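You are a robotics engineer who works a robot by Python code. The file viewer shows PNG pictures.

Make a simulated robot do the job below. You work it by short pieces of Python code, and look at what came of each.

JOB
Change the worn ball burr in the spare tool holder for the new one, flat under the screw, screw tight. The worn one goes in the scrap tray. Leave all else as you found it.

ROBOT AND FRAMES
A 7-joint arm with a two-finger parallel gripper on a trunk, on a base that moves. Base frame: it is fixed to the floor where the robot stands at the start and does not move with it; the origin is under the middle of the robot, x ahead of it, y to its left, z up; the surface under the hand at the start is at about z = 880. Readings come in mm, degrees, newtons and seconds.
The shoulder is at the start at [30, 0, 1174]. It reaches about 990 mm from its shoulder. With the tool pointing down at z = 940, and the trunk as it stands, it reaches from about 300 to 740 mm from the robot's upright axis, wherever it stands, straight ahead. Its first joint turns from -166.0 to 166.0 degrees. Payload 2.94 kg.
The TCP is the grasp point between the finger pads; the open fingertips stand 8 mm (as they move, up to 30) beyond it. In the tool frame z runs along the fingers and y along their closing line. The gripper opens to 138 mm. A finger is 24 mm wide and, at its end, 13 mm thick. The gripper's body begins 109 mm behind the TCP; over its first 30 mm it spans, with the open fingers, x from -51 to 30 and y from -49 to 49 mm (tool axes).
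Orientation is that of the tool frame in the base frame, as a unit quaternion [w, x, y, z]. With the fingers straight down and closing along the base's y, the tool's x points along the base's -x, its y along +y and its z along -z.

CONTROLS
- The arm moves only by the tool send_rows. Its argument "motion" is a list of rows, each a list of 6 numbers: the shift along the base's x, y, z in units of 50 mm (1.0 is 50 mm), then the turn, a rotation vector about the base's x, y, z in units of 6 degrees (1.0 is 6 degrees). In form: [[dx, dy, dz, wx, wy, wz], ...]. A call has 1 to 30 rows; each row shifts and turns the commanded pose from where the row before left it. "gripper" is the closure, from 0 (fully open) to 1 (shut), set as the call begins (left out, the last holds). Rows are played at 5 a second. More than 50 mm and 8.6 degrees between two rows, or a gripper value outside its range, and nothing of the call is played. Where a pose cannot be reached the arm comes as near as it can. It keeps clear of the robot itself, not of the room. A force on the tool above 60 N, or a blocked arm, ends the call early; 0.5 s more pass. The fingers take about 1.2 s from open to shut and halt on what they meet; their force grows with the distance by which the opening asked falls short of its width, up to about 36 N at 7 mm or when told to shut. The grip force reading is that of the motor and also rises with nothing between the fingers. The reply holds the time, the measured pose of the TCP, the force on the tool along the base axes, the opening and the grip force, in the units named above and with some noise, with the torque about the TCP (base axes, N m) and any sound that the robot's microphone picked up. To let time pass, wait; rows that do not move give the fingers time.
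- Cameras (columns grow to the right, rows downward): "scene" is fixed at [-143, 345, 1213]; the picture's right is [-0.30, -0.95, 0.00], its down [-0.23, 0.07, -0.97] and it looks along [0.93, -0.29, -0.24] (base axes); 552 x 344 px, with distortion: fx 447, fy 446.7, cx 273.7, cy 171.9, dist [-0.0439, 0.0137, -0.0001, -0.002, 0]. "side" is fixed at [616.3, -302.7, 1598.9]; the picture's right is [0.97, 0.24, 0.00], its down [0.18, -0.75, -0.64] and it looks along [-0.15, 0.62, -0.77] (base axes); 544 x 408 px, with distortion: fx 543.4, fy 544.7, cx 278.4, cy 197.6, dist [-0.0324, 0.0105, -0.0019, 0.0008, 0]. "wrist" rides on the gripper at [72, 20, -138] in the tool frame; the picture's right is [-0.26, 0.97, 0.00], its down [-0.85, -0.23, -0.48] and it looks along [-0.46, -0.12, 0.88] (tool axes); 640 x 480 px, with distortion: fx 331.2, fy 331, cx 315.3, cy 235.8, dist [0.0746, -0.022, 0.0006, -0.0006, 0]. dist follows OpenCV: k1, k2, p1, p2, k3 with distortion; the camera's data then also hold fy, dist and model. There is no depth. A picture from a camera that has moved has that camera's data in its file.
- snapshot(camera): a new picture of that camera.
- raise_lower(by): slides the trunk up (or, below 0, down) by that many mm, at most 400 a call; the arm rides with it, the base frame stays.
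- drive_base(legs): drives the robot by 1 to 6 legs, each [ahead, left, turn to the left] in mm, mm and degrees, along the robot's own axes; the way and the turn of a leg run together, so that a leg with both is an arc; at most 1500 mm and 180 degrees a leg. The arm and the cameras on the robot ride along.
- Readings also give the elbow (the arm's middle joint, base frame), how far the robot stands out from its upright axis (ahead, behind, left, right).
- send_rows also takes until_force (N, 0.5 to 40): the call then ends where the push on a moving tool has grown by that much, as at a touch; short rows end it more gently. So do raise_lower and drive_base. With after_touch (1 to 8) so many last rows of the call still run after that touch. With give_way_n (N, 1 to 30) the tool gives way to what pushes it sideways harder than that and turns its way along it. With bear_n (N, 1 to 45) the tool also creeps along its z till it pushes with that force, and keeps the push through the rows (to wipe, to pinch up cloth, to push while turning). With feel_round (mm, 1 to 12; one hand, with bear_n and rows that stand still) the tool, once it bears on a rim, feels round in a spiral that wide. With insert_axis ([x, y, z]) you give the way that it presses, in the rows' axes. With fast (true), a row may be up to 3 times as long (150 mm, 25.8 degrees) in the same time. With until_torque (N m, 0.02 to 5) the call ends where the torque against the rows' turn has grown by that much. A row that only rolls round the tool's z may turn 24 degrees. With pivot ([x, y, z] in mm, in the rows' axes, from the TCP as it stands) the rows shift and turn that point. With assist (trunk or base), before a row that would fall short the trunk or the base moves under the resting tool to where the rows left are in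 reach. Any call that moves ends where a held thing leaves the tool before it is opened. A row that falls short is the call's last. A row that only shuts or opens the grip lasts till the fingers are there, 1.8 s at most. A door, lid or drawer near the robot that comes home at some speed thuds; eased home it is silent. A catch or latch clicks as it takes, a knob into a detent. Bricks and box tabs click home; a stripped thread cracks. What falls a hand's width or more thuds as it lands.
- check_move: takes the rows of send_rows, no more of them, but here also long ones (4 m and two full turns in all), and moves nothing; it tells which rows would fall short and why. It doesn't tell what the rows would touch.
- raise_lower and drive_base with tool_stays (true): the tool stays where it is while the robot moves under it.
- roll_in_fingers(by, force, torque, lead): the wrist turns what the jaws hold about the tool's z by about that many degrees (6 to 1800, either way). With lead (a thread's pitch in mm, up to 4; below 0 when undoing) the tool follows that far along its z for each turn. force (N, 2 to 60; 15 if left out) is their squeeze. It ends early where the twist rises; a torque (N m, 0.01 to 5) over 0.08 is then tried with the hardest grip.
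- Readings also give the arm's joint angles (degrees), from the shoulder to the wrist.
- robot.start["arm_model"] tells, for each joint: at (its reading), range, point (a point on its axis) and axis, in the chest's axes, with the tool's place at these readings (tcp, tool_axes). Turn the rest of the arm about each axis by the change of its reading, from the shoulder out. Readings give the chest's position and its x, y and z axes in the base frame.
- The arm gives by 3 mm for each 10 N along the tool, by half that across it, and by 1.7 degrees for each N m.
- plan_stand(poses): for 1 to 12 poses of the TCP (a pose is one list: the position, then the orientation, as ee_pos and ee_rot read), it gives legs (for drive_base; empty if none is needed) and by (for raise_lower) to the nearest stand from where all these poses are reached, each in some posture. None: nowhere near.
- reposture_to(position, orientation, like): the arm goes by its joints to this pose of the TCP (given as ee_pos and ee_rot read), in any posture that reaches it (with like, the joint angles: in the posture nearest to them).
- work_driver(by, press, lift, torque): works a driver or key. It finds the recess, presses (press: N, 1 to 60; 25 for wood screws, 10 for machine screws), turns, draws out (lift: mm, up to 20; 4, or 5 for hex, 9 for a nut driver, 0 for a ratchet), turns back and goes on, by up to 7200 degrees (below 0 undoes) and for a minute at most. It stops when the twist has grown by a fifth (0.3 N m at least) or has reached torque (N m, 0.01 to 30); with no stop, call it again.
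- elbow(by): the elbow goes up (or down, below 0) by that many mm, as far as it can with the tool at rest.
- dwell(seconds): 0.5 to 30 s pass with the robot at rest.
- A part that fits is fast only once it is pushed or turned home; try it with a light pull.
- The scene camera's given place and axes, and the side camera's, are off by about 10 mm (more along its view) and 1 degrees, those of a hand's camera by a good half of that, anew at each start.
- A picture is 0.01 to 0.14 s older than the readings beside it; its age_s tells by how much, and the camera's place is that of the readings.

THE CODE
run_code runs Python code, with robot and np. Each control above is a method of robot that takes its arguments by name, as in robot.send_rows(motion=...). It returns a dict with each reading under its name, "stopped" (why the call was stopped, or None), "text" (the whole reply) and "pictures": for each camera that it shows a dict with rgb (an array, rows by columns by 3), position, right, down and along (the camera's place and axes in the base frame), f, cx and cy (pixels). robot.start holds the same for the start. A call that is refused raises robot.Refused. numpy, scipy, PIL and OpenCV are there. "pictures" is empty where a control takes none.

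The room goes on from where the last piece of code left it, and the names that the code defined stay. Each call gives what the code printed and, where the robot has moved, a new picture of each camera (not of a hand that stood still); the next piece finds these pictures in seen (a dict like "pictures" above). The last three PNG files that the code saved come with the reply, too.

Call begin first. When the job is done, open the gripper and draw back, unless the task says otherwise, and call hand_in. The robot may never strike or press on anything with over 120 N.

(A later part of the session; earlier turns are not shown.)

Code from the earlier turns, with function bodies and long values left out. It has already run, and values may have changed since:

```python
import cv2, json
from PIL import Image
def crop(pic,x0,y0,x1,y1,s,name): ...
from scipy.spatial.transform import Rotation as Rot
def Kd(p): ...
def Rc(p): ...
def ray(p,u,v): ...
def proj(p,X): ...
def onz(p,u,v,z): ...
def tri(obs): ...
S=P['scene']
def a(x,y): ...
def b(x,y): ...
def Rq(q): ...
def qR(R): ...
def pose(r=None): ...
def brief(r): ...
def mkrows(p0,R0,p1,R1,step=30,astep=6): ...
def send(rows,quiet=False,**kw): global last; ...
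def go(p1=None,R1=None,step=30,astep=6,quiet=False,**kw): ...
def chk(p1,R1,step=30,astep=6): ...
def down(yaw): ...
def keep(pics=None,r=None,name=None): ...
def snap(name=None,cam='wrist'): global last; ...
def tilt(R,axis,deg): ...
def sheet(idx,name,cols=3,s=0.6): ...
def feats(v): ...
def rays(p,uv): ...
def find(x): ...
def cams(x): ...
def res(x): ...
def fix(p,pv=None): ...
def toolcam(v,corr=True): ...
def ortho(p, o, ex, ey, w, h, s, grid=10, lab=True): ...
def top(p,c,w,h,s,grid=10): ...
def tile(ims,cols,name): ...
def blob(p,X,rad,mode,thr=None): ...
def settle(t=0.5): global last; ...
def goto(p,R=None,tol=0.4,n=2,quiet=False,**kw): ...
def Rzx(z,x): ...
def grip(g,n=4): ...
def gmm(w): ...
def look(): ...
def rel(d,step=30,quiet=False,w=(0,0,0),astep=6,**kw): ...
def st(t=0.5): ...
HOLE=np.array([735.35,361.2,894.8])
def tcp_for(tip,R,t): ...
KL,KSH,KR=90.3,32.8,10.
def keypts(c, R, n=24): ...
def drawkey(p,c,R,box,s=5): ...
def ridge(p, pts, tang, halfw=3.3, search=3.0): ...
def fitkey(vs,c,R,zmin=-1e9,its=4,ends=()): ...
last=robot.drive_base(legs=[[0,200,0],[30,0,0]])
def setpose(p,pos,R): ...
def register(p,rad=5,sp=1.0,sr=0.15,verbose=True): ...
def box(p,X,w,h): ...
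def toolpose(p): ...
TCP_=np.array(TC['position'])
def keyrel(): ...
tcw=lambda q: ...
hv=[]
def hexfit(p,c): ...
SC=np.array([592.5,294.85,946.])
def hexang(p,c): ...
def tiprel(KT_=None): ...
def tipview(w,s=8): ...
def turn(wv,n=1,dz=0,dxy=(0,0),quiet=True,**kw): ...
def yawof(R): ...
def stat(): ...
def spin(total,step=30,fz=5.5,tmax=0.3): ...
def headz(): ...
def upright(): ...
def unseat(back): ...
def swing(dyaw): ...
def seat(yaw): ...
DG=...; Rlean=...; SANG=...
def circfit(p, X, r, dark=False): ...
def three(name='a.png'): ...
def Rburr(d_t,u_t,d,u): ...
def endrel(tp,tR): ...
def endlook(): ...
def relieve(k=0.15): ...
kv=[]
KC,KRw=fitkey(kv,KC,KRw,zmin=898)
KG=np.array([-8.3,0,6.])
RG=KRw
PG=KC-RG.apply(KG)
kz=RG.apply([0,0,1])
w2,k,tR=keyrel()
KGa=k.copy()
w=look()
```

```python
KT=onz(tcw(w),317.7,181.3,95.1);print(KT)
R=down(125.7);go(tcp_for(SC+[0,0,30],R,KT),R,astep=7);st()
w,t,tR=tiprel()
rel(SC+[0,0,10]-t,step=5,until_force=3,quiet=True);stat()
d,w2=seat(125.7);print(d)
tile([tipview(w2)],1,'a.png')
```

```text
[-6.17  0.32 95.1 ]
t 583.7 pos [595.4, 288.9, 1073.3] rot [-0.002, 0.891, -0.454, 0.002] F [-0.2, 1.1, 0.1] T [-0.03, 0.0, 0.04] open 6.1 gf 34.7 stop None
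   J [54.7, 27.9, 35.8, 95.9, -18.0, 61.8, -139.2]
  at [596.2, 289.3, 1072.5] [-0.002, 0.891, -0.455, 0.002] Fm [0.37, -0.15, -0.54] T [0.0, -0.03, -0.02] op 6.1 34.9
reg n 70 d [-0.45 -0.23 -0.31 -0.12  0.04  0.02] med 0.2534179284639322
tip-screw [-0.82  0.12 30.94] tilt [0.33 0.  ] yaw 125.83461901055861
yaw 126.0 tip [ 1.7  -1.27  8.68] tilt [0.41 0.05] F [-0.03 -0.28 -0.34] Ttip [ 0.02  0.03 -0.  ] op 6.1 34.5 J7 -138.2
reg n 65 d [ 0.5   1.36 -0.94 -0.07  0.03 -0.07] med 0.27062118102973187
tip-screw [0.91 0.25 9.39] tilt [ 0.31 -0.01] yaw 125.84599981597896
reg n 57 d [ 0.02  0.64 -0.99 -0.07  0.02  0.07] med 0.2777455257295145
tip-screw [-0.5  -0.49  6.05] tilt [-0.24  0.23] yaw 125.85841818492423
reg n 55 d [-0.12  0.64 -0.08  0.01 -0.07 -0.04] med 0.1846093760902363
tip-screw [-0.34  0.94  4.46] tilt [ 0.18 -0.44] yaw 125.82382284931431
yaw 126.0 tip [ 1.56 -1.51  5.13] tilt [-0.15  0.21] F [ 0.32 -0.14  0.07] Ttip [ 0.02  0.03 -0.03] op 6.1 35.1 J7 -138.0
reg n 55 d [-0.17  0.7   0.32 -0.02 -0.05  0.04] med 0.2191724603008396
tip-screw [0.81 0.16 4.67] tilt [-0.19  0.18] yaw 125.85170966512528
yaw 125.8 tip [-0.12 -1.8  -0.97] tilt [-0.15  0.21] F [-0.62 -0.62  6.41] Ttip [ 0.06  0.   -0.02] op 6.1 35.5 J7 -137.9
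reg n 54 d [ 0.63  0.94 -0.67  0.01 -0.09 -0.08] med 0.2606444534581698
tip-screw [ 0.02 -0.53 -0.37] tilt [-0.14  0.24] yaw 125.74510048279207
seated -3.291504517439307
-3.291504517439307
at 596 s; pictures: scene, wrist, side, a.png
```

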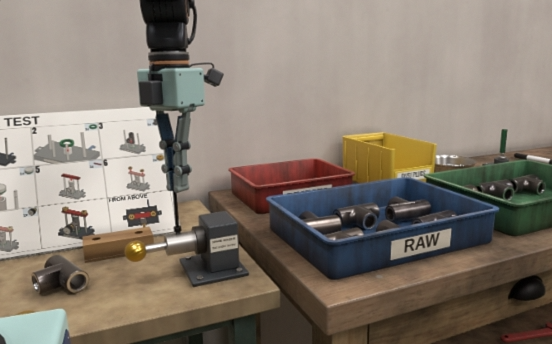

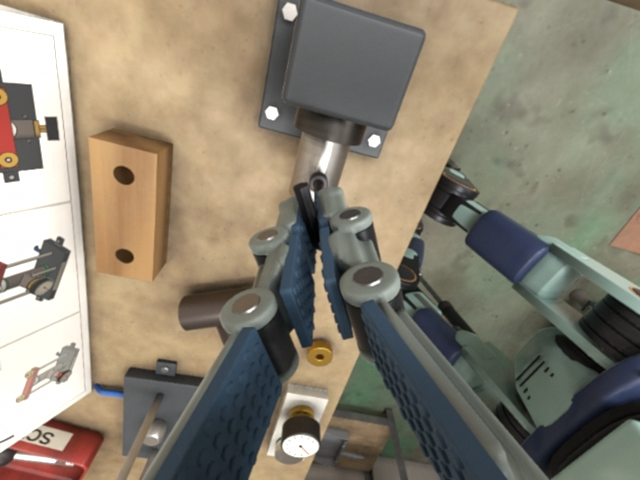

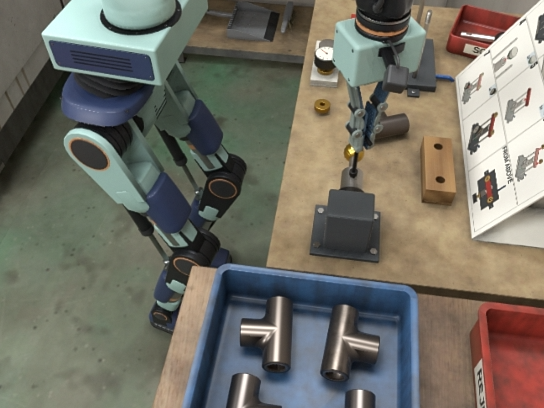

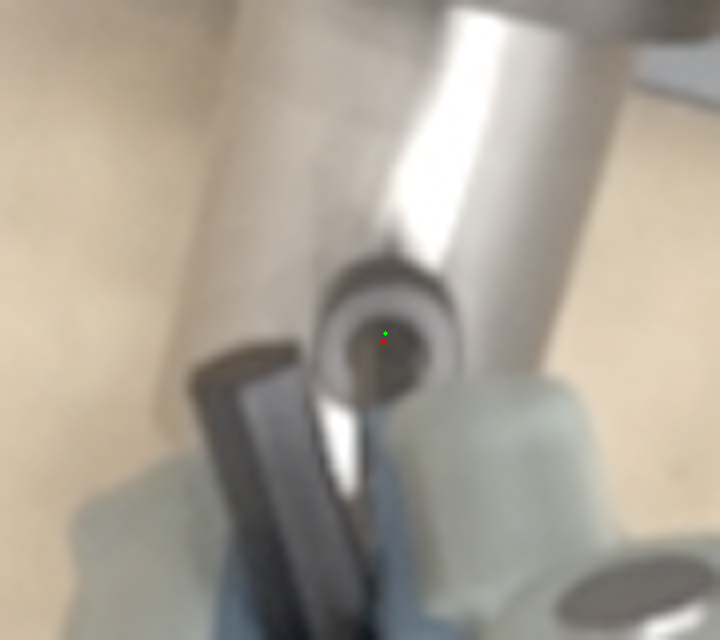

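```python
KT=onz(tcw(w),317.7,181.3,96.7);print(KT)
d,sp=spin(-306,tmax=0.2)
if not sp:
    SANG-=300
    w2,t,tR=tiprel()
    unseat(6);swing(300);stat()
    d,w2=seat(125.7);print(d)
tile([tipview(w2)],1,'a.png')
```

```text
[-6.7  0.2 96.7]
yaw 95.8 tip [ 0.53 -1.36 -1.01] tilt [-0.24 -0.09] F [-0.36 -1.18  3.75] Ttip [0.06 0.01 0.09] op 6.1 35.0 J7 -111.3
yaw 65.9 tip [-0.33 -1.02 -0.66] tilt [0.07 0.32] F [-0.92 -0.11  6.15] Ttip [ 0.02 -0.02  0.12] op 6.1 35.3 J7 -85.1
yaw 35.9 tip [-0.34  0.43 -2.17] tilt [-0.03  0.47] F [-0.79  0.44  3.71] Ttip [-0.03 -0.04  0.11] op 6.1 34.8 J7 -57.9
yaw 5.8 tip [-0.55 -0.46 -1.79] tilt [ 0.12 -0.11] F [0.12 0.71 6.5 ] Ttip [-0.01 -0.03  0.06] op 6.1 34.9 J7 -30.1
yaw -24.2 tip [-0.13 -0.3  -0.77] tilt [ 0.22 -0.05] F [-0.86  0.03  8.35] Ttip [-0.   -0.02  0.08] op 6.1 35.0 J7 -2.3
yaw -54.3 tip [ 1.17  0.5  -2.48] tilt [-0.   -0.26] F [-1.44  0.98  6.52] Ttip [-0.05 -0.08  0.08] op 6.1 35.1 J7 25.7
yaw -83.9 tip [ 0.52 -0.09 -2.34] tilt [ 0.19 -0.48] F [0.15 0.74 6.3 ] Ttip [-0.08  0.03  0.05] op 6.1 34.7 J7 53.2
yaw -114.1 tip [ 1.27 -0.09 -2.27] tilt [ 0.25 -0.38] F [-0.23  0.47  5.63] Ttip [-0.03  0.03  0.09] op 6.1 35.5 J7 81.7
yaw -144.3 tip [ 1.22 -1.4  -3.23] tilt [-0.51 -0.28] F [ 0.02 -1.    3.51] Ttip [0.03 0.06 0.04] op 6.1 35.4 J7 109.0
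yaw -174.3 tip [ 1.81 -0.97 -1.31] tilt [-0.68 -0.15] F [-1.31 -0.36  4.24] Ttip [ 0.03 -0.06  0.06] op 6.1 35.2 J7 135.5
yaw -180.0 tip [ 1.5  -0.73 -3.2 ] tilt [ 0.   -0.34] F [-0.48 -0.42  5.69] Ttip [0.03 0.06 0.06] op 6.1 35.1 J7 140.2
reg n 15 d [ 0.27  0.4  -0.64  0.02 -0.1   0.01] med 0.21684780378558344
tip-screw [-0.24 -0.37 -2.91] tilt [-0.05 -0.15] yaw 179.93366741567598
yaw -174.4 tip [ 1.44 -0.3  -3.21] tilt [0.11 0.12] F [0.72 0.47 5.99] Ttip [ 0.05  0.02 -0.01] op 6.1 34.8 J7 134.9
None
yaw -174.4 tip [-0.06 -1.21  5.1 ] tilt [-0.01  0.11] F [ 0.05  0.05 -0.3 ] Ttip [0.02 0.06 0.  ] op 6.1 34.8 J7 135.2
yaw 125.3 tip [ 1.99 -1.01  5.54] tilt [-0.05  0.41] F [-0.36  0.03 -0.05] Ttip [ 0.01 -0.03 -0.01] op 6.1 35.5 J7 -139.4
reg n 61 d [ 0.5   0.74 -0.44 -0.13 -0.01 -0.05] med 0.28202993730648984
tip-screw [ 1.38 -0.74  4.81] tilt [-0.08  0.51] yaw 125.3396837788664
reg n 56 d [ 0.54  0.23 -0.65 -0.05  0.03  0.01] med 0.2126514287755299
tip-screw [-1.03 -0.38  4.78] tilt [ 0.25 -0.11] yaw 125.81908623569667
reg n 57 d [ 1.    0.49 -0.47 -0.02 -0.05  0.01] med 0.25893320539432807
tip-screw [0.6  0.58 4.63] tilt [-0.21  0.06] yaw 125.81786481443422
yaw 125.8 tip [ 0.61 -0.46 -2.22] tilt [0.41 0.05] F [0.72 0.46 0.17] Ttip [-0.01  0.05  0.01] op 6.1 35.2 J7 -139.2
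reg n 50 d [ 0.2   1.29 -0.74 -0.17  0.09  0.02] med 0.19405642497244457
tip-screw [-0.29 -0.17 -2.86] tilt [ 0.39 -0.03] yaw 125.80606706136356
seated -4.73888985241399
yaw 125.8 tip [ 0.54 -0.57 -2.31] tilt [0.31 0.1 ] F [-0.19  0.79  6.53] Ttip [-0.01 -0.01 -0.05] op 6.1 34.9 J7 -139.2
reg n 57 d [ 0.25  1.25 -0.77 -0.17  0.11  0.01] med 0.2241755179890106
tip-screw [-0.22 -0.21 -2.99] tilt [0.34 0.04] yaw 125.8007304304499
-4.861098886939999
at 639 s; pictures: scene, wrist, side, a.png
```

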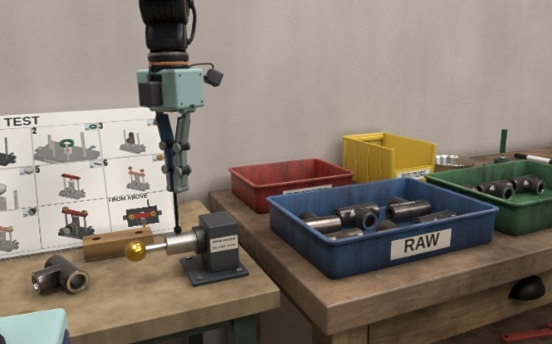

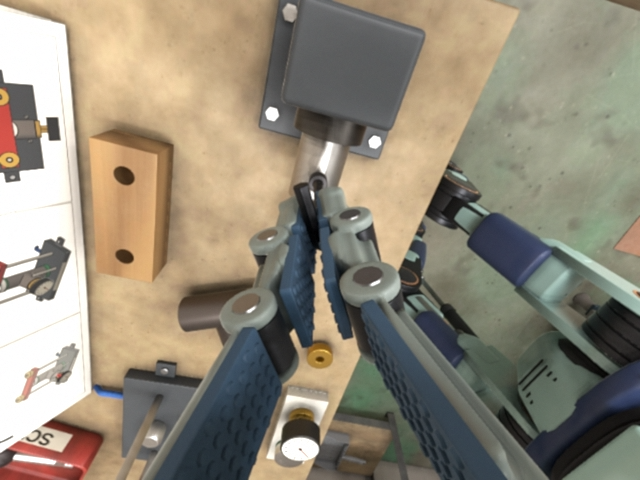

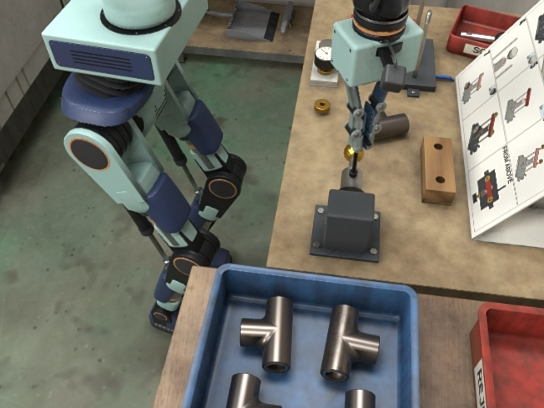

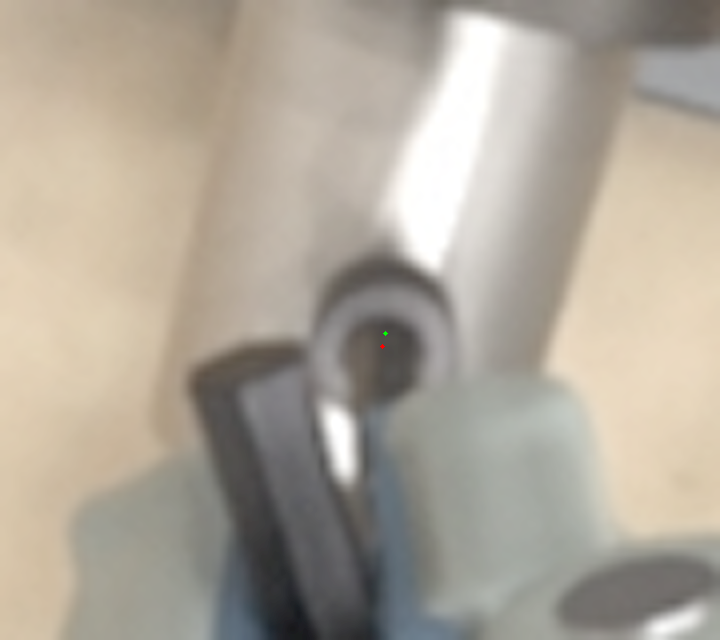

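```python
d,sp=spin(-306,tmax=0.2)
if not sp:
    SANG-=300
    w2,t,tR=tiprel()
    unseat(6);swing(300);stat()
    d,w2=seat(125.7);print(d)
tile([tipview(w2)],1,'a.png')
```

```text
yaw 95.8 tip [ 0.51 -1.51 -3.01] tilt [ 0.41 -0.06] F [0.9  1.26 6.62] Ttip [ 0.04 -0.01  0.07] op 6.1 35.1 J7 -112.8
yaw 65.9 tip [ 0.53 -0.37 -4.3 ] tilt [ 0.22 -0.13] F [0.45 0.61 6.72] Ttip [0.08 0.02 0.08] op 6.1 35.1 J7 -85.7
yaw 35.7 tip [-0.58  0.01 -2.8 ] tilt [ 0.18 -0.18] F [0.61 0.65 5.76] Ttip [ 0.05 -0.02  0.05] op 6.1 35.0 J7 -58.4
yaw 5.8 tip [ 0.26 -0.48 -2.51] tilt [-0.11 -0.12] F [0.38 0.01 4.78] Ttip [ 0.05 -0.03  0.06] op 6.1 35.2 J7 -30.8
yaw -24.4 tip [ 0.21 -0.97 -2.81] tilt [-0.16 -0.2 ] F [0.67 0.12 4.7 ] Ttip [ 0.03 -0.03  0.07] op 6.1 35.2 J7 -2.7
yaw -54.1 tip [ 0.85  0.46 -3.22] tilt [0.16 0.31] F [1.23 1.98 7.06] Ttip [-0.09 -0.05  0.09] op 6.1 35.2 J7 24.0
yaw -84.3 tip [ 1.2   0.28 -3.89] tilt [ 0.08 -0.08] F [-0.08  0.41  6.17] Ttip [ 0.   -0.12  0.1 ] op 6.1 34.8 J7 52.4
yaw -114.5 tip [ 1.53 -1.02 -3.32] tilt [0.19 0.12] F [1.3  0.07 3.84] Ttip [-0.06  0.01  0.1 ] op 6.1 34.6 J7 79.3
yaw -144.3 tip [ 0.87  0.63 -2.61] tilt [ 0.29 -0.15] F [ 0.28 -1.86  2.87] Ttip [0.02 0.   0.08] op 6.1 35.7 J7 107.2
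yaw -174.3 tip [ 1.73 -0.78 -4.25] tilt [0.46 0.02] F [ 1.43 -1.45  6.65] Ttip [0.03 0.12 0.1 ] op 6.1 34.6 J7 133.2
yaw 179.9 tip [ 1.5  -1.21 -4.31] tilt [ 0.11 -0.34] F [ 1.02 -1.02  7.18] Ttip [0.01 0.08 0.1 ] op 6.1 35.2 J7 138.7
reg n 16 d [ 0.14  0.02 -1.09 -0.03 -0.   -0.09] med 0.201176371413041
tip-screw [ 0.09 -0.17 -4.32] tilt [ 0.17 -0.27] yaw 179.87703870403993
yaw -174.6 tip [ 1.33 -1.19 -4.9 ] tilt [-0.01  0.23] F [ 1.21 -0.08  4.6 ] Ttip [-0.01  0.08 -0.04] op 6.1 34.6 J7 133.5
None
yaw -174.4 tip [ 0.24 -1.42  4.5 ] tilt [-0.01  0.23] F [ 0.06 -0.12 -0.12] Ttip [0.   0.02 0.02] op 6.1 35.1 J7 133.5
yaw 125.2 tip [ 1.72 -1.96  3.48] tilt [0.62 0.2 ] F [-0.5  -0.08 -0.73] Ttip [ 0.   -0.03 -0.  ] op 6.1 34.8 J7 -140.5
reg n 61 d [ 0.36  1.18 -0.39 -0.03  0.01 -0.01] med 0.24142600151724025
tip-screw [ 0.7  -0.19  3.61] tilt [0.55 0.13] yaw 125.29247327076166
reg n 55 d [ 0.8   0.6   0.08 -0.1   0.03 -0.05] med 0.22384191746729698
tip-screw [-0.06  0.04  4.64] tilt [0.05 0.28] yaw 125.78306266476794
reg n 56 d [-0.6   2.07 -0.05 -0.09  0.    0.04] med 0.23090467693502603
tip-screw [0.29 0.35 3.31] tilt [-0.13 -0.17] yaw 125.78090947701882
yaw 125.7 tip [-0.61 -0.51 -4.08] tilt [0.16 0.31] F [0.65 2.21 0.41] Ttip [ 0.    0.01 -0.01] op 6.1 35.9 J7 -140.7
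reg n 54 d [-0.39  1.64  0.15 -0.01  0.01  0.02] med 0.1885813389374391
tip-screw [-0.24 -0.63 -4.  ] tilt [0.24 0.29] yaw 125.75383712375009
seated -4.8334519498356485
yaw 125.8 tip [-0.44 -0.71 -4.19] tilt [0.26 0.25] F [0.13 2.62 6.22] Ttip [-0.02  0.03 -0.03] op 6.1 35.0 J7 -140.8
reg n 47 d [-0.43  1.63  0.08 -0.01  0.02  0.01] med 0.25563482037189544
tip-screw [-0.25 -0.59 -4.16] tilt [0.24 0.37] yaw 125.7297473378173
-4.9892535690623845
at 682 s; pictures: scene, wrist, side, a.png
```

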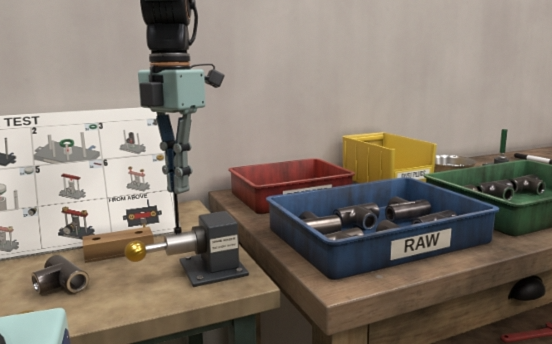

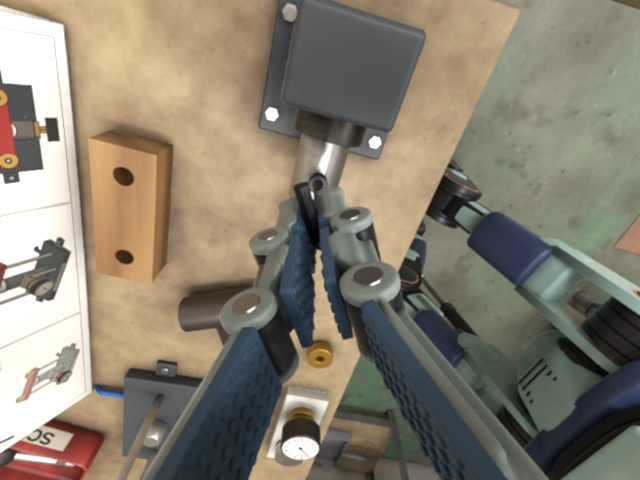

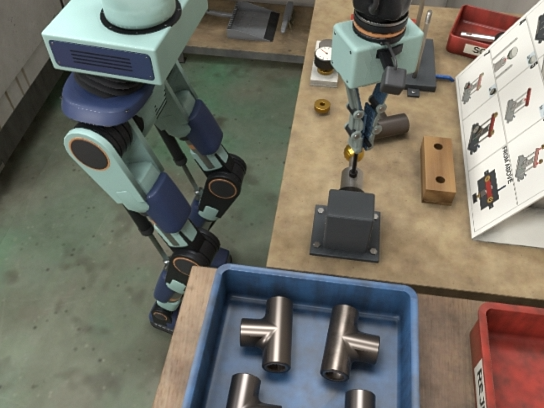

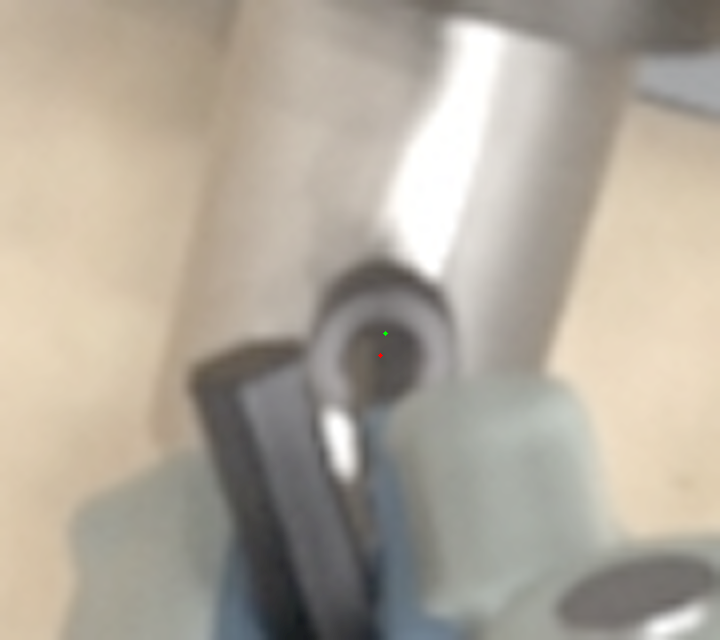

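```python
d,sp=spin(-180,tmax=0.15)
def tq(n=4):
    T_=[];F_=[]
    for i in range(n):
        settle();T_.append(last['ft_torque']);F_.append(last['mean force'])
    p0,R0=pose();return (np.mean(T_,0)-np.cross(R0.apply(KT)/1000,np.mean(F_,0)))[2]
log=[]
for k in range(14):
    F_=np.array(last['mean force'])
    r=turn([0,0,-5],3,dz=np.clip((F_[2]-7)*0.15,-0.5,0.5),dxy=np.clip(F_[:2]*0.15,-0.5,0.5),until_torque=0.25);stat();T_=tq(2)
    log.append((yawof(pose()[1]),T_,last['opening']))
    if T_>0.5 or last['opening']>7.5: break
print(np.array(log))
w2,t,tR=tiprel()
tile([tipview(w2)],1,'a.png')
```

```text
yaw 95.8 tip [ 1.8  -1.64 -4.39] tilt [0.4 0.1] F [1.52 1.51 4.43] Ttip [-0.01  0.07  0.07] op 6.1 34.6 J7 -114.0
yaw 65.7 tip [-0.54 -0.58 -4.12] tilt [-0.19 -0.12] F [-0.57 -0.14  6.97] Ttip [ 0.01 -0.01  0.05] op 6.1 34.5 J7 -86.7
yaw 35.6 tip [ 0.03 -0.98 -4.2 ] tilt [-0.18  0.18] F [-1.05  0.14  4.19] Ttip [-0.01 -0.06  0.04] op 6.1 35.4 J7 -59.7
yaw 6.1 tip [-0.38 -0.66 -4.  ] tilt [-0.01  0.23] F [-0.2   1.39  4.44] Ttip [-0.02 -0.04  0.09] op 6.1 35.1 J7 -32.6
yaw -24.3 tip [ 1.18  0.17 -4.2 ] tilt [0. 0.] F [-1.03  0.7   6.98] Ttip [ 0.01 -0.02  0.08] op 6.1 34.5 J7 -4.2
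yaw -54.3 tip [ 1.26 -1.23 -5.18] tilt [ 0.05 -0.15] F [-0.2   0.89  6.08] Ttip [-0.   -0.04  0.09] op 6.1 34.7 J7 23.5
yaw -59.2 tip [ 1.26 -1.06 -5.2 ] tilt [0.21 0.14] F [0.15 0.84 6.44] Ttip [-0.04 -0.01  0.02] op 6.1 34.8 J7 27.7
yaw -64.2 tip [ 1.26  0.73 -4.1 ] tilt [0.22 0.13] F [0.33 1.14 5.87] Ttip [-0.07  0.01  0.1 ] op 6.1 35.8 J7 32.5
yaw -69.1 tip [ 1.17  0.23 -5.01] tilt [0.29 0.22] F [0.6  0.09 4.1 ] Ttip [-0.03  0.04  0.06] op 6.1 35.0 J7 37.1
yaw -74.3 tip [ 0.93 -0.02 -5.08] tilt [ 0.25 -0.05] F [0.39 1.68 5.98] Ttip [-0.05  0.01  0.05] op 6.1 34.8 J7 41.9
yaw -79.3 tip [-0.14 -0.76 -4.53] tilt [ 0.37 -0.45] F [-0.2  -0.13  6.63] Ttip [0.02 0.03 0.07] op 6.1 34.9 J7 46.8
yaw -84.4 tip [ 1.01  0.   -4.97] tilt [ 0.09 -0.24] F [-0.3   0.06  5.71] Ttip [ 0.02 -0.02  0.06] op 6.1 35.5 J7 51.4
yaw -89.2 tip [ 1.08 -0.12 -4.95] tilt [ 0.41 -0.4 ] F [0.34 0.31 6.02] Ttip [0.   0.02 0.08] op 6.1 35.0 J7 55.7
yaw -94.1 tip [ 1.14 -0.3  -3.82] tilt [0.49 0.14] F [0.15 1.46 6.48] Ttip [-0.12  0.03  0.09] op 6.1 34.8 J7 59.8
yaw -99.1 tip [ 1.99  0.31 -5.98] tilt [ 0.15 -0.17] F [-0.5   1.6   6.29] Ttip [-0.05 -0.05  0.24] op 6.1 35.3 J7 64.6
yaw -103.8 tip [ 1.35 -0.06 -4.97] tilt [ 0.21 -0.27] F [0.31 0.23 6.06] Ttip [-0.06 -0.08  0.31] op 6.1 35.4 J7 69.0
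yaw -108.6 tip [ 1.54 -0.92 -5.08] tilt [ 0.29 -0.21] F [0.08 0.33 6.24] Ttip [-0.07 -0.11  0.4 ] op 6.1 35.2 J7 73.3
yaw -113.7 tip [ 1.74 -0.86 -5.18] tilt [ 0.51 -0.35] F [ 0.58 -1.29  5.95] Ttip [-0.01 -0.11  0.48] op 6.3 35.0 J7 77.9
yaw -118.3 tip [ 1.96 -0.97 -5.17] tilt [ 0.86 -0.55] F [ 2.52 -1.37  6.15] Ttip [ 0.01 -0.05  0.6 ] op 6.3 36.0 J7 82.0
[[ -59.18    0.08    6.1 ]
 [ -64.17    0.08    6.1 ]
 [ -69.06    0.07    6.1 ]
 [ -74.31    0.09    6.1 ]
 [ -79.29    0.05    6.1 ]
 [ -84.41    0.03    6.1 ]
 [ -89.19    0.08    6.1 ]
 [ -94.3     0.1     6.1 ]
 [ -99.08    0.2     6.1 ]
 [-103.81    0.3     6.1 ]
 [-108.65    0.36    6.3 ]
 [-113.67    0.47    6.3 ]
 [-118.25    0.56    6.3 ]]
reg n 33 d [-0.18  1.6   0.95 -0.02  0.01 -0.  ] med 0.2322482369896477
tip-screw [ 1.6  -0.08 -4.9 ] tilt [ 0.88 -0.63] yaw -118.34955916581973
at 726 s; pictures: scene, wrist, side, a.png
```

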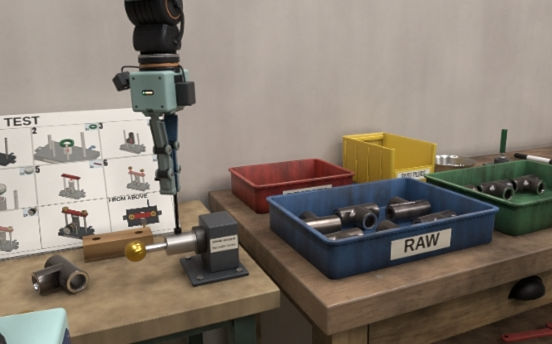

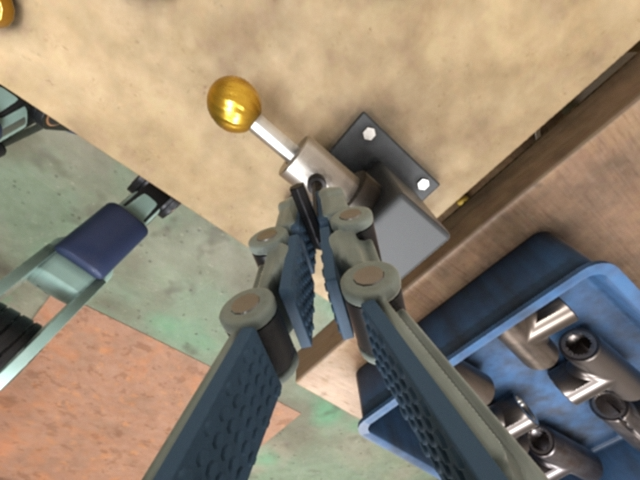

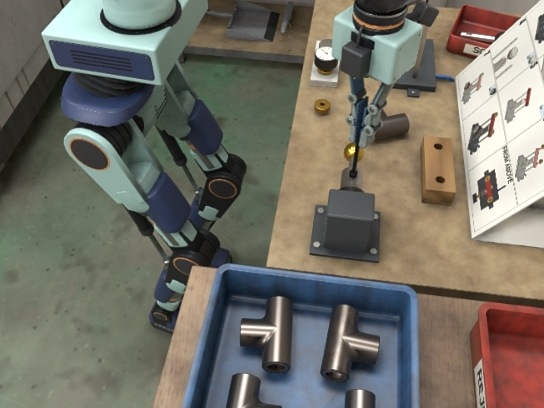

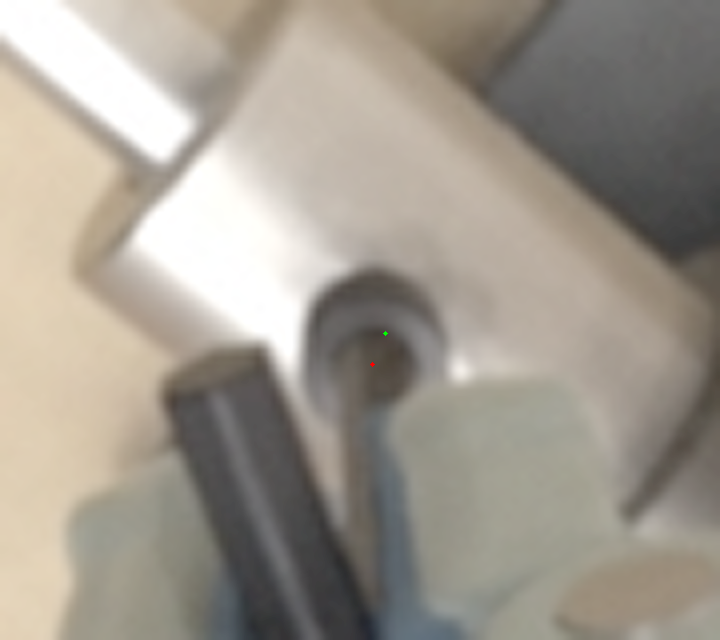

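```python
for k in range(9):
    F_=np.array(last['mean force'])
    r=turn([0,0,-2.5],2,dz=np.clip((F_[2]-8)*0.15,-0.5,0.5),dxy=np.clip(F_[:2]*0.15,-0.5,0.5));stat();T_=tq(3)
    log.append((yawof(pose()[1]),T_,last['opening']))
    if T_>0.92 or last['opening']>7.9: break
print(np.array(log[12:]))
w2,t,tR=tiprel()
tile([tipview(w2)],1,'a.png')
```

```text
yaw -120.8 tip [ 1.18 -1.3  -4.38] tilt [ 0.79 -0.47] F [ 1.67 -0.46  5.61] Ttip [-0.05 -0.09  0.58] op 6.3 35.5 J7 84.2
yaw -123.3 tip [ 1.61 -0.78 -5.09] tilt [ 0.78 -0.49] F [ 0.52 -0.32  7.15] Ttip [-0.13 -0.18  0.6 ] op 6.8 35.0 J7 86.5
yaw -125.6 tip [ 2.8   0.13 -5.29] tilt [ 0.62 -0.45] F [-0.3   0.21  7.47] Ttip [-0.1  -0.3   0.63] op 6.8 35.6 J7 88.6
yaw -128.1 tip [ 3.3   0.24 -5.31] tilt [ 0.82 -0.37] F [-0.96  0.36  7.34] Ttip [-0.1  -0.49  0.81] op 7.3 35.6 J7 90.5
yaw -130.2 tip [ 3.59  0.2  -5.2 ] tilt [ 1.16 -0.6 ] F [-0.12  0.72  9.58] Ttip [-0.06 -0.46  0.83] op 8.2 36.0 J7 92.5
[[-118.25    0.56    6.3 ]
 [-120.82    0.6     6.8 ]
 [-123.44    0.6     6.8 ]
 [-125.74    0.63    6.8 ]
 [-128.15    0.81    7.3 ]
 [-130.2     0.83    8.2 ]]
reg n 23 d [-0.16  1.18 -0.72 -0.01 -0.05 -0.02] med 0.3806036622798388
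tip-screw [ 2.53 -0.32 -4.94] tilt [ 1.05 -0.63] yaw -130.24170692586864
at 740 s; pictures: scene, wrist, side, a.png
```

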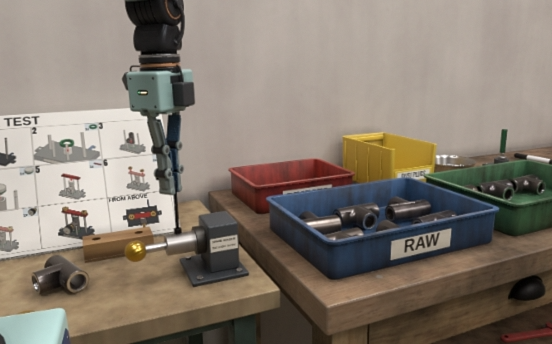

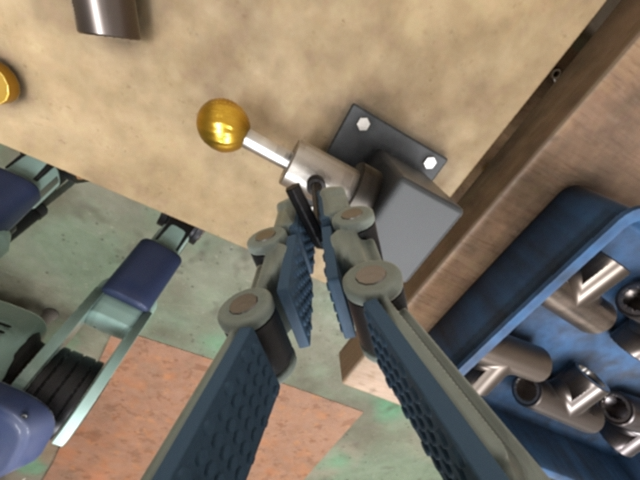

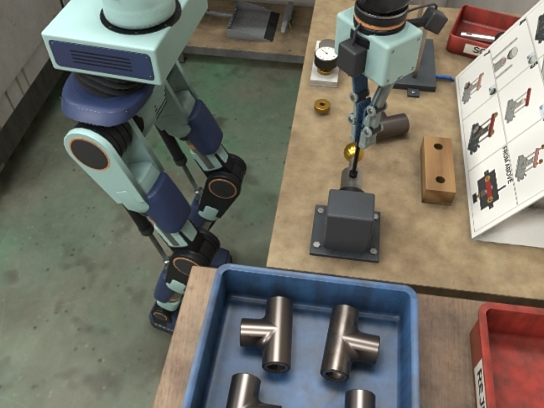

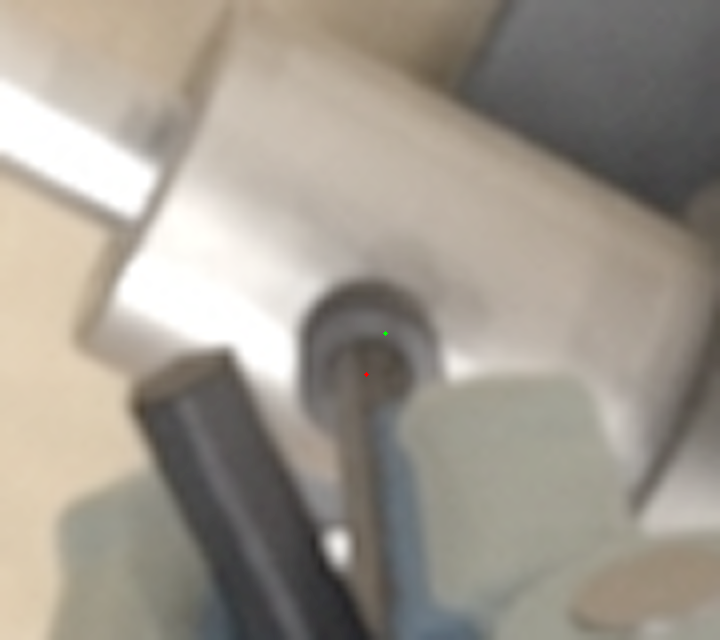

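```python
for k in range(8):
    F_=np.array(last['mean force'])
    r=turn([0,0,2.5],2,dz=np.clip((F_[2]-5)*0.15,-0.5,0.5),dxy=np.clip(F_[:2]*0.15,-0.5,0.5));stat()
    if last['ft_torque'][2]<0.06: break
turn([0,0,2],2);stat()
w2,t,tR=tiprel()
unseat(0)
rel([0,0,35],quiet=True)
R=down(5.7); p=SC-R.apply(TCP_); p[2]=1090
go(p,R,astep=8);p[2]=1006
go(p,R,step=15,until_force=4);st()
hv2=[]
for d in ([0,0,0],[3,3,0],[-2,4,0],[4,-9,0]):
    if any(d): rel(d,quiet=True);settle()
    hv2.append(register(look()))
print('before',[hexang(q,SC) for q in hv]);print('now',[hexang(q,SC) for q in hv2])
ims=[top(q,SC,20,20,22,0) for q in hv+hv2]
ims=[np.clip((i.astype(float)-30)*2.2,0,255).astype(np.uint8) for i in ims]
tile(ims,4,'a.png')
sc=snap(cam='scene')
Image.fromarray(np.vstack([cv2.resize(q['rgb'][218:268,120:210],None,fx=11,fy=11,interpolation=cv2.INTER_CUBIC) for q in (S,sc)])).save('b.png')
```

```text
yaw -128.2 tip [ 3.22 -0.08 -5.37] tilt [ 0.71 -0.67] F [-1.82 -0.44  7.15] Ttip [-0.06 -0.51  0.69] op 7.1 35.6 J7 91.1
yaw -126.3 tip [ 2.67 -0.13 -5.38] tilt [ 0.52 -0.51] F [-1.3  -0.04  5.18] Ttip [-0.09 -0.33  0.55] op 6.8 35.3 J7 89.1
yaw -124.1 tip [ 2.6  -1.85 -4.38] tilt [ 0.53 -0.5 ] F [ 0.24 -0.59  7.26] Ttip [-0.04 -0.09  0.36] op 6.4 35.2 J7 87.1
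yaw -121.9 tip [ 1.54  0.66 -4.97] tilt [ 0.07 -0.36] F [-0.55  0.79  5.74] Ttip [-0.05 -0.1   0.15] op 6.1 35.4 J7 85.4
yaw -119.6 tip [ 1.19  1.06 -4.98] tilt [-0.04 -0.16] F [-0.24  0.7   5.88] Ttip [-0.08  0.02  0.03] op 6.1 35.3 J7 83.2
yaw -117.6 tip [ 1.61 -0.01 -5.41] tilt [ 0.31 -0.08] F [-0.33  0.7   4.12] Ttip [-0.04  0.01  0.  ] op 6.1 35.7 J7 81.2
reg n 31 d [-0.45  0.32  0.2   0.   -0.09  0.06] med 0.2569397508436424
tip-screw [ 0.66  0.03 -5.26] tilt [ 0.16 -0.07] yaw -117.73253334919536
yaw -117.7 tip [ 2.03 -0.1  -4.78] tilt [-0.26 -0.02] F [-0.38  0.46  4.46] Ttip [-0.06 -0.03  0.01] op 6.1 35.3 J7 81.5
None
yaw -117.7 tip [1.99 1.3  4.4 ] tilt [-0.16  0.04] F [-0.49  0.06 -0.29] Ttip [-0.02 -0.05  0.02] op 6.1 35.4 J7 81.8
t 754.4 pos [659.5, 282.5, 1090.3] rot [0.002, -0.051, 0.999, -0.001] F [0.5, -0.4, -0.8] T [-0.01, -0.02, 0.02] open 6.1 gf 35.0 stop None
   J [25.9, 32.4, 0.8, 79.5, -0.5, 68.0, -30.5]
t 758.2 pos [660.7, 284.2, 1005.6] rot [-0.004, -0.049, 0.999, 0.002] F [0.2, 0.2, -0.4] T [0.0, 0.0, 0.04] open 6.1 gf 34.9 stop None
   J [25.6, 37.8, 0.7, 84.8, -0.6, 57.6, -30.0]
  at [660.4, 284.3, 1006.1] [-0.004, -0.049, 0.999, 0.002] Fm [0.08, 0.15, -0.2] T [-0.01, 0.01, 0.0] op 6.1 35.2
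reg n 82 d [-2.02  1.67  0.88 -0.01 -0.02 -0.11] med 0.24010166478778672
reg n 88 d [-0.23 -0.46  0.18  0.02 -0.13 -0.02] med 0.30578274116651016
reg n 84 d [-0.54 -1.13 -0.1   0.04  0.02 -0.01] med 0.29258935878357306
reg n 88 d [-0.72  0.15  0.97 -0.01 -0.08 -0.06] med 0.24186121169293529
before [(np.float64(5.9), np.float64(2.45)), (np.float64(4.2), np.float64(2.22)), (np.float64(6.8), np.float64(1.34)), (np.float64(5.5), np.float64(2.19))]
now [(np.float64(6.6), np.float64(2.72)), (np.float64(3.7), np.float64(1.69)), (np.float64(1.5), np.float64(2.13)), (np.float64(3.2), np.float64(1.99))]
at 762 s; pictures: scene, wrist, side, a.png, b.png
```

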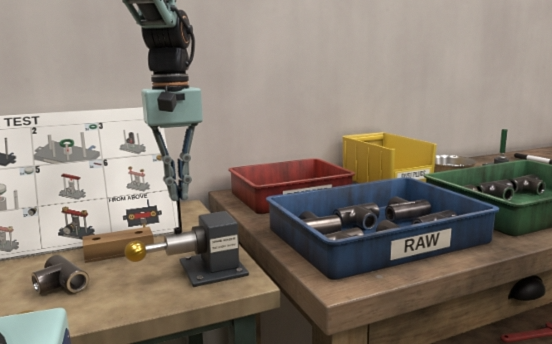

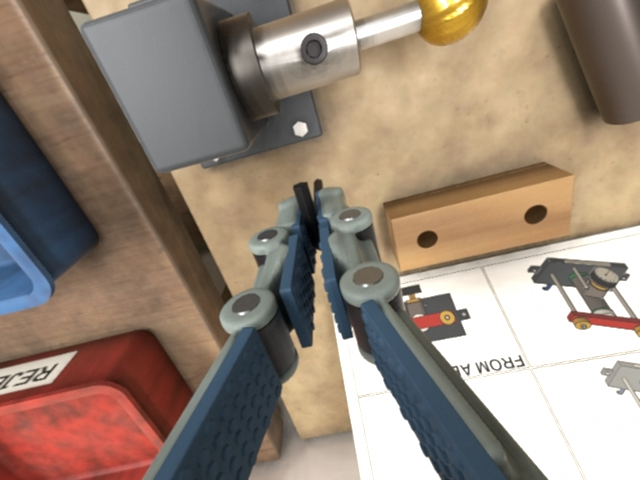

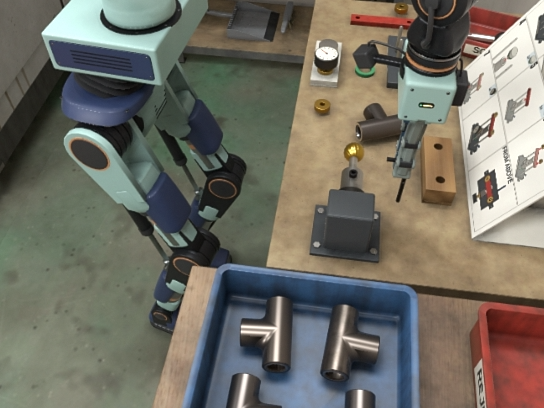

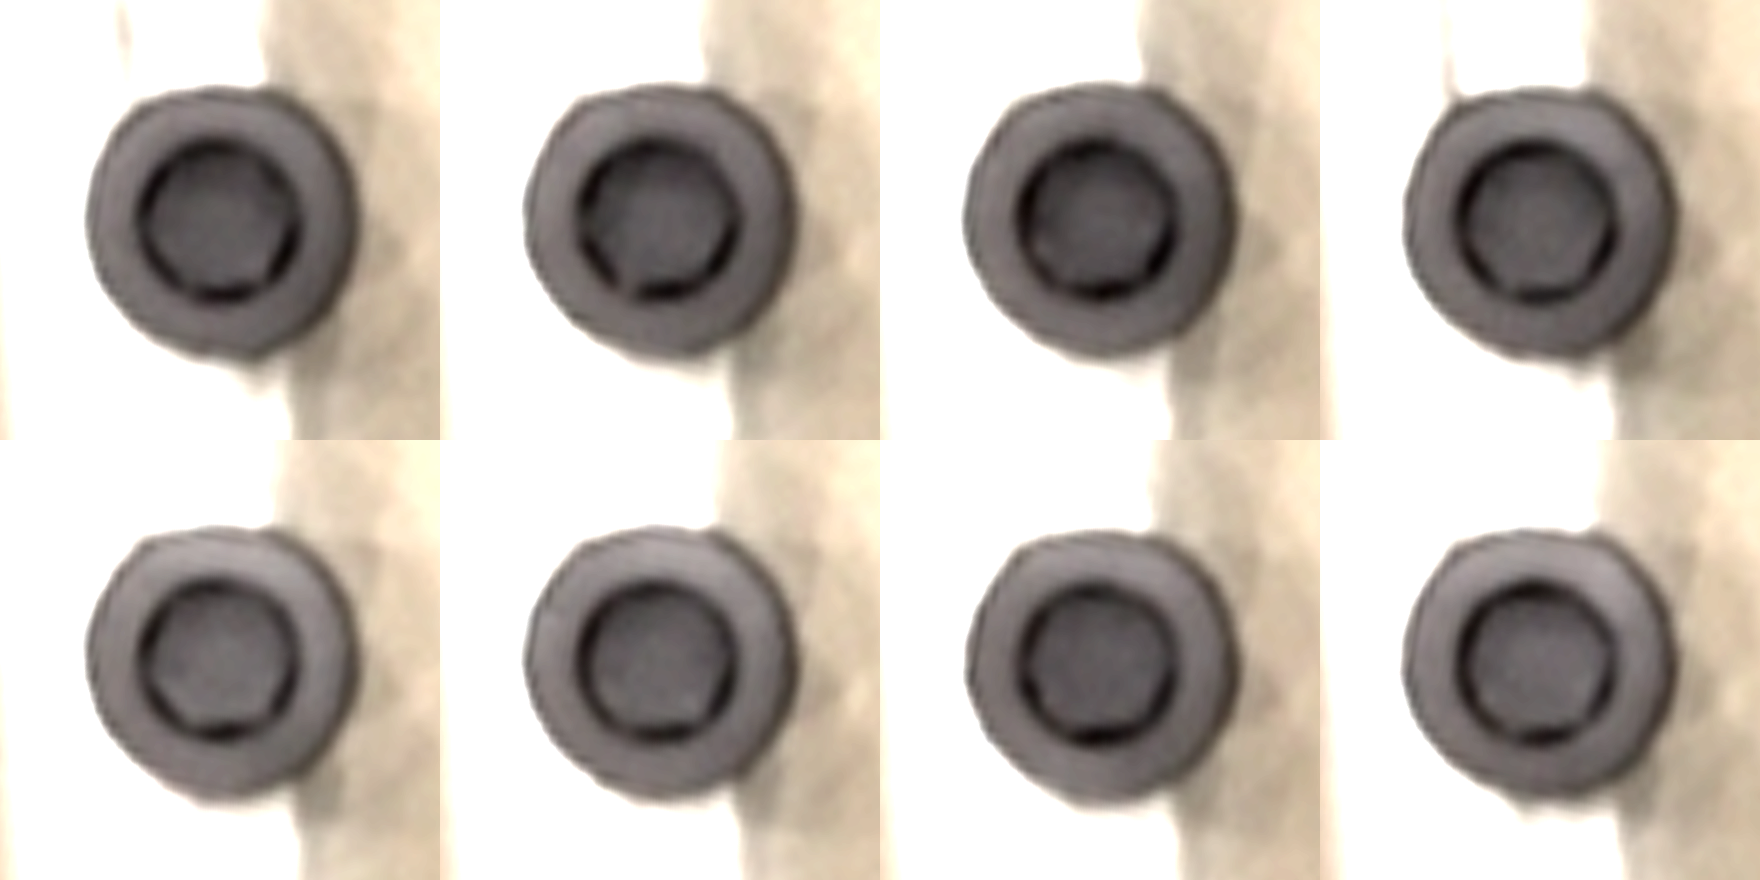

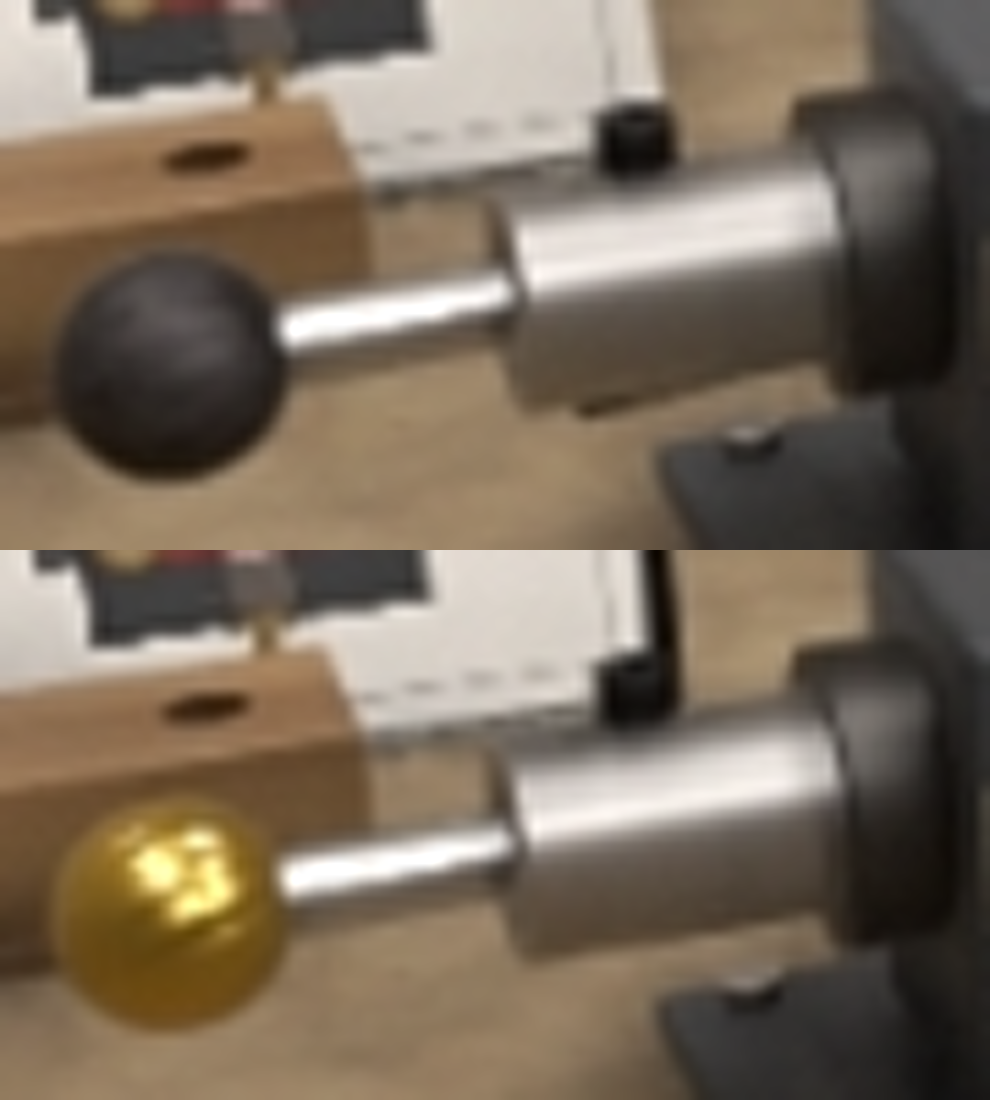

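```python
SANG=-2.
w=look()
Image.fromarray(drawkey(tcw(w),np.array([-7.7,0.3,6.4]),Rot.identity(),(260,150,380,270),8)).save('b.png')
rel([0,0,75],step=20,quiet=True)
R=down(-56.3);go(tcp_for(SC+[0,0,25],R,KT),R,astep=7);st()
w,t,tR=tiprel()
rel(SC+[0,0,7]-t,step=5,until_force=3,quiet=True);stat()
d,w2=seat(-56.3);print(d)
log2=[]
if d<-4.2:
  for k in range(12):
    F_=np.array(last['mean force'])
    r=turn([0,0,-3 if k<3 else -1.7],2,dz=np.clip((F_[2]-8)*0.15,-0.5,0.5),dxy=np.clip(F_[:2]*0.15,-0.5,0.5));stat();T_=tq(3)
    log2.append((yawof(pose()[1]),T_,last['opening']))
    if T_>0.95 or last['opening']>8.3: break
  settle(3);stat()
print(np.array(log2))
w2,t,tR=tiprel()
tile([tipview(w2)],1,'a.png')
```

```text
t 765.3 pos [588.8, 298.7, 1065.2] rot [0.001, 0.471, 0.882, 0.001] F [-0.3, -0.4, 0.2] T [-0.01, -0.02, -0.01] open 6.1 gf 34.9 stop None
   J [17.4, 23.5, -12.4, 98.5, 6.0, 58.5, 24.5]
  at [589.2, 298.2, 1065.3] [0.0, 0.469, 0.883, 0.001] Fm [0.0, -0.07, -0.28] T [0.01, -0.03, 0.0] op 6.1 35.2
reg n 74 d [-0.63 -0.29  0.42  0.01  0.03 -0.01] med 0.19293053066417087
tip-screw [-0.2  -1.28 23.14] tilt [0.17 0.05] yaw -56.05039933124108
yaw -55.9 tip [ 1.2  -0.12  9.29] tilt [0.05 0.1 ] F [-0.24 -0.09 -0.28] Ttip [ 0.02 -0.01 -0.02] op 6.1 35.0 J7 24.3
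reg n 71 d [-0.81  0.2   0.19  0.12 -0.08  0.05] med 0.18955898949177197
tip-screw [ 0.   -0.17  8.42] tilt [0.19 0.06] yaw -56.03880588375925
reg n 70 d [ 0.33  0.49  0.85 -0.02 -0.1   0.02] med 0.14448783740409965
tip-screw [0.36 0.82 3.69] tilt [0.18 0.03] yaw -56.5280528821873
reg n 64 d [ 0.66  0.15 -0.5   0.09 -0.07  0.02] med 0.14279113927653952
tip-screw [-1.07 -0.25  1.75] tilt [0.16 0.03] yaw -56.52840165881153
yaw -56.1 tip [-0.18 -0.83  0.49] tilt [-0.46 -0.14] F [-0.32 -0.12  0.63] Ttip [ 0.08 -0.05 -0.02] op 6.1 34.5 J7 24.7
reg n 59 d [-0.31  0.9   0.02  0.07 -0.13  0.05] med 0.1750890706262851
tip-screw [-0.66 -0.73 -0.33] tilt [-0.41 -0.26] yaw -56.021656271123696
yaw -56.2 tip [ 1.25  0.38 -4.12] tilt [-0.2   0.11] F [-0.46  0.56  4.65] Ttip [-0.02 -0.02  0.03] op 6.1 35.5 J7 24.5
reg n 71 d [-0.24  0.52 -0.41  0.09 -0.04 -0.05] med 0.206881795711638
tip-screw [-0.21  0.35 -5.22] tilt [-0.25  0.  ] yaw -56.20735432104576
seated -5.210410873920864
-5.210410873920864
yaw -58.6 tip [ 1.06  0.25 -4.13] tilt [-0.36  0.07] F [-1.28  0.99  6.51] Ttip [-0.03  0.01 -0.02] op 6.1 35.8 J7 26.8
yaw -61.6 tip [ 1.36  0.25 -4.2 ] tilt [0. 0.] F [-0.04  0.65  5.96] Ttip [ 0.01 -0.05  0.21] op 6.1 34.9 J7 29.3
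yaw -63.8 tip [ 0.17  0.53 -5.01] tilt [-0.1   0.06] F [-0.27  0.08  7.93] Ttip [ 0.13 -0.24  0.46] op 6.4 35.2 J7 31.4
yaw -65.5 tip [ 0.57  0.96 -5.01] tilt [0.12 0.19] F [-0.76 -0.13  8.11] Ttip [ 0.27 -0.34  0.64] op 6.9 35.1 J7 32.6
yaw -66.9 tip [ 0.83  1.21 -5.03] tilt [0.25 0.38] F [-0.84  0.61  5.79] Ttip [ 0.28 -0.37  0.77] op 7.2 35.6 J7 33.7
yaw -68.4 tip [ 2.39  1.3  -4.43] tilt [0.32 0.47] F [-0.8   0.65  5.4 ] Ttip [ 0.38 -0.41  0.81] op 7.6 36.0 J7 35.2
yaw -70.0 tip [ 2.27  1.17 -4.44] tilt [0.17 0.44] F [-1.5  -0.03  8.31] Ttip [ 0.37 -0.46  0.84] op 7.9 35.8 J7 36.7
yaw -71.6 tip [ 2.75  1.34 -4.33] tilt [0.56 0.58] F [-1.36 -0.82  7.94] Ttip [ 0.45 -0.5   0.83] op 8.3 35.5 J7 37.8
yaw -73.6 tip [ 2.13  1.2  -4.33] tilt [0.5  0.48] F [-1.43  0.42  9.97] Ttip [ 0.41 -0.47  0.87] op 9.3 35.4 J7 39.6
yaw -73.6 tip [ 2.17  0.92 -4.31] tilt [0.53 0.32] F [-1.08  0.08  9.85] Ttip [ 0.46 -0.46  0.82] op 9.3 35.9 J7 39.6
[[-58.67   0.03   6.1 ]
 [-61.59   0.22   6.1 ]
 [-63.76   0.46   6.4 ]
 [-65.5    0.64   6.9 ]
 [-66.9    0.74   7.2 ]
 [-68.4    0.8    7.6 ]
 [-69.95   0.82   7.9 ]
 [-71.61   0.85   8.3 ]
 [-73.58   0.82   9.3 ]]
reg n 59 d [-0.66  1.59 -0.18  0.04  0.02  0.02] med 0.17405300757747
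tip-screw [ 0.76  1.68 -5.2 ] tilt [0.55 0.26] yaw -73.38921223672767
at 804 s; pictures: scene, wrist, side, b.png, a.png
```

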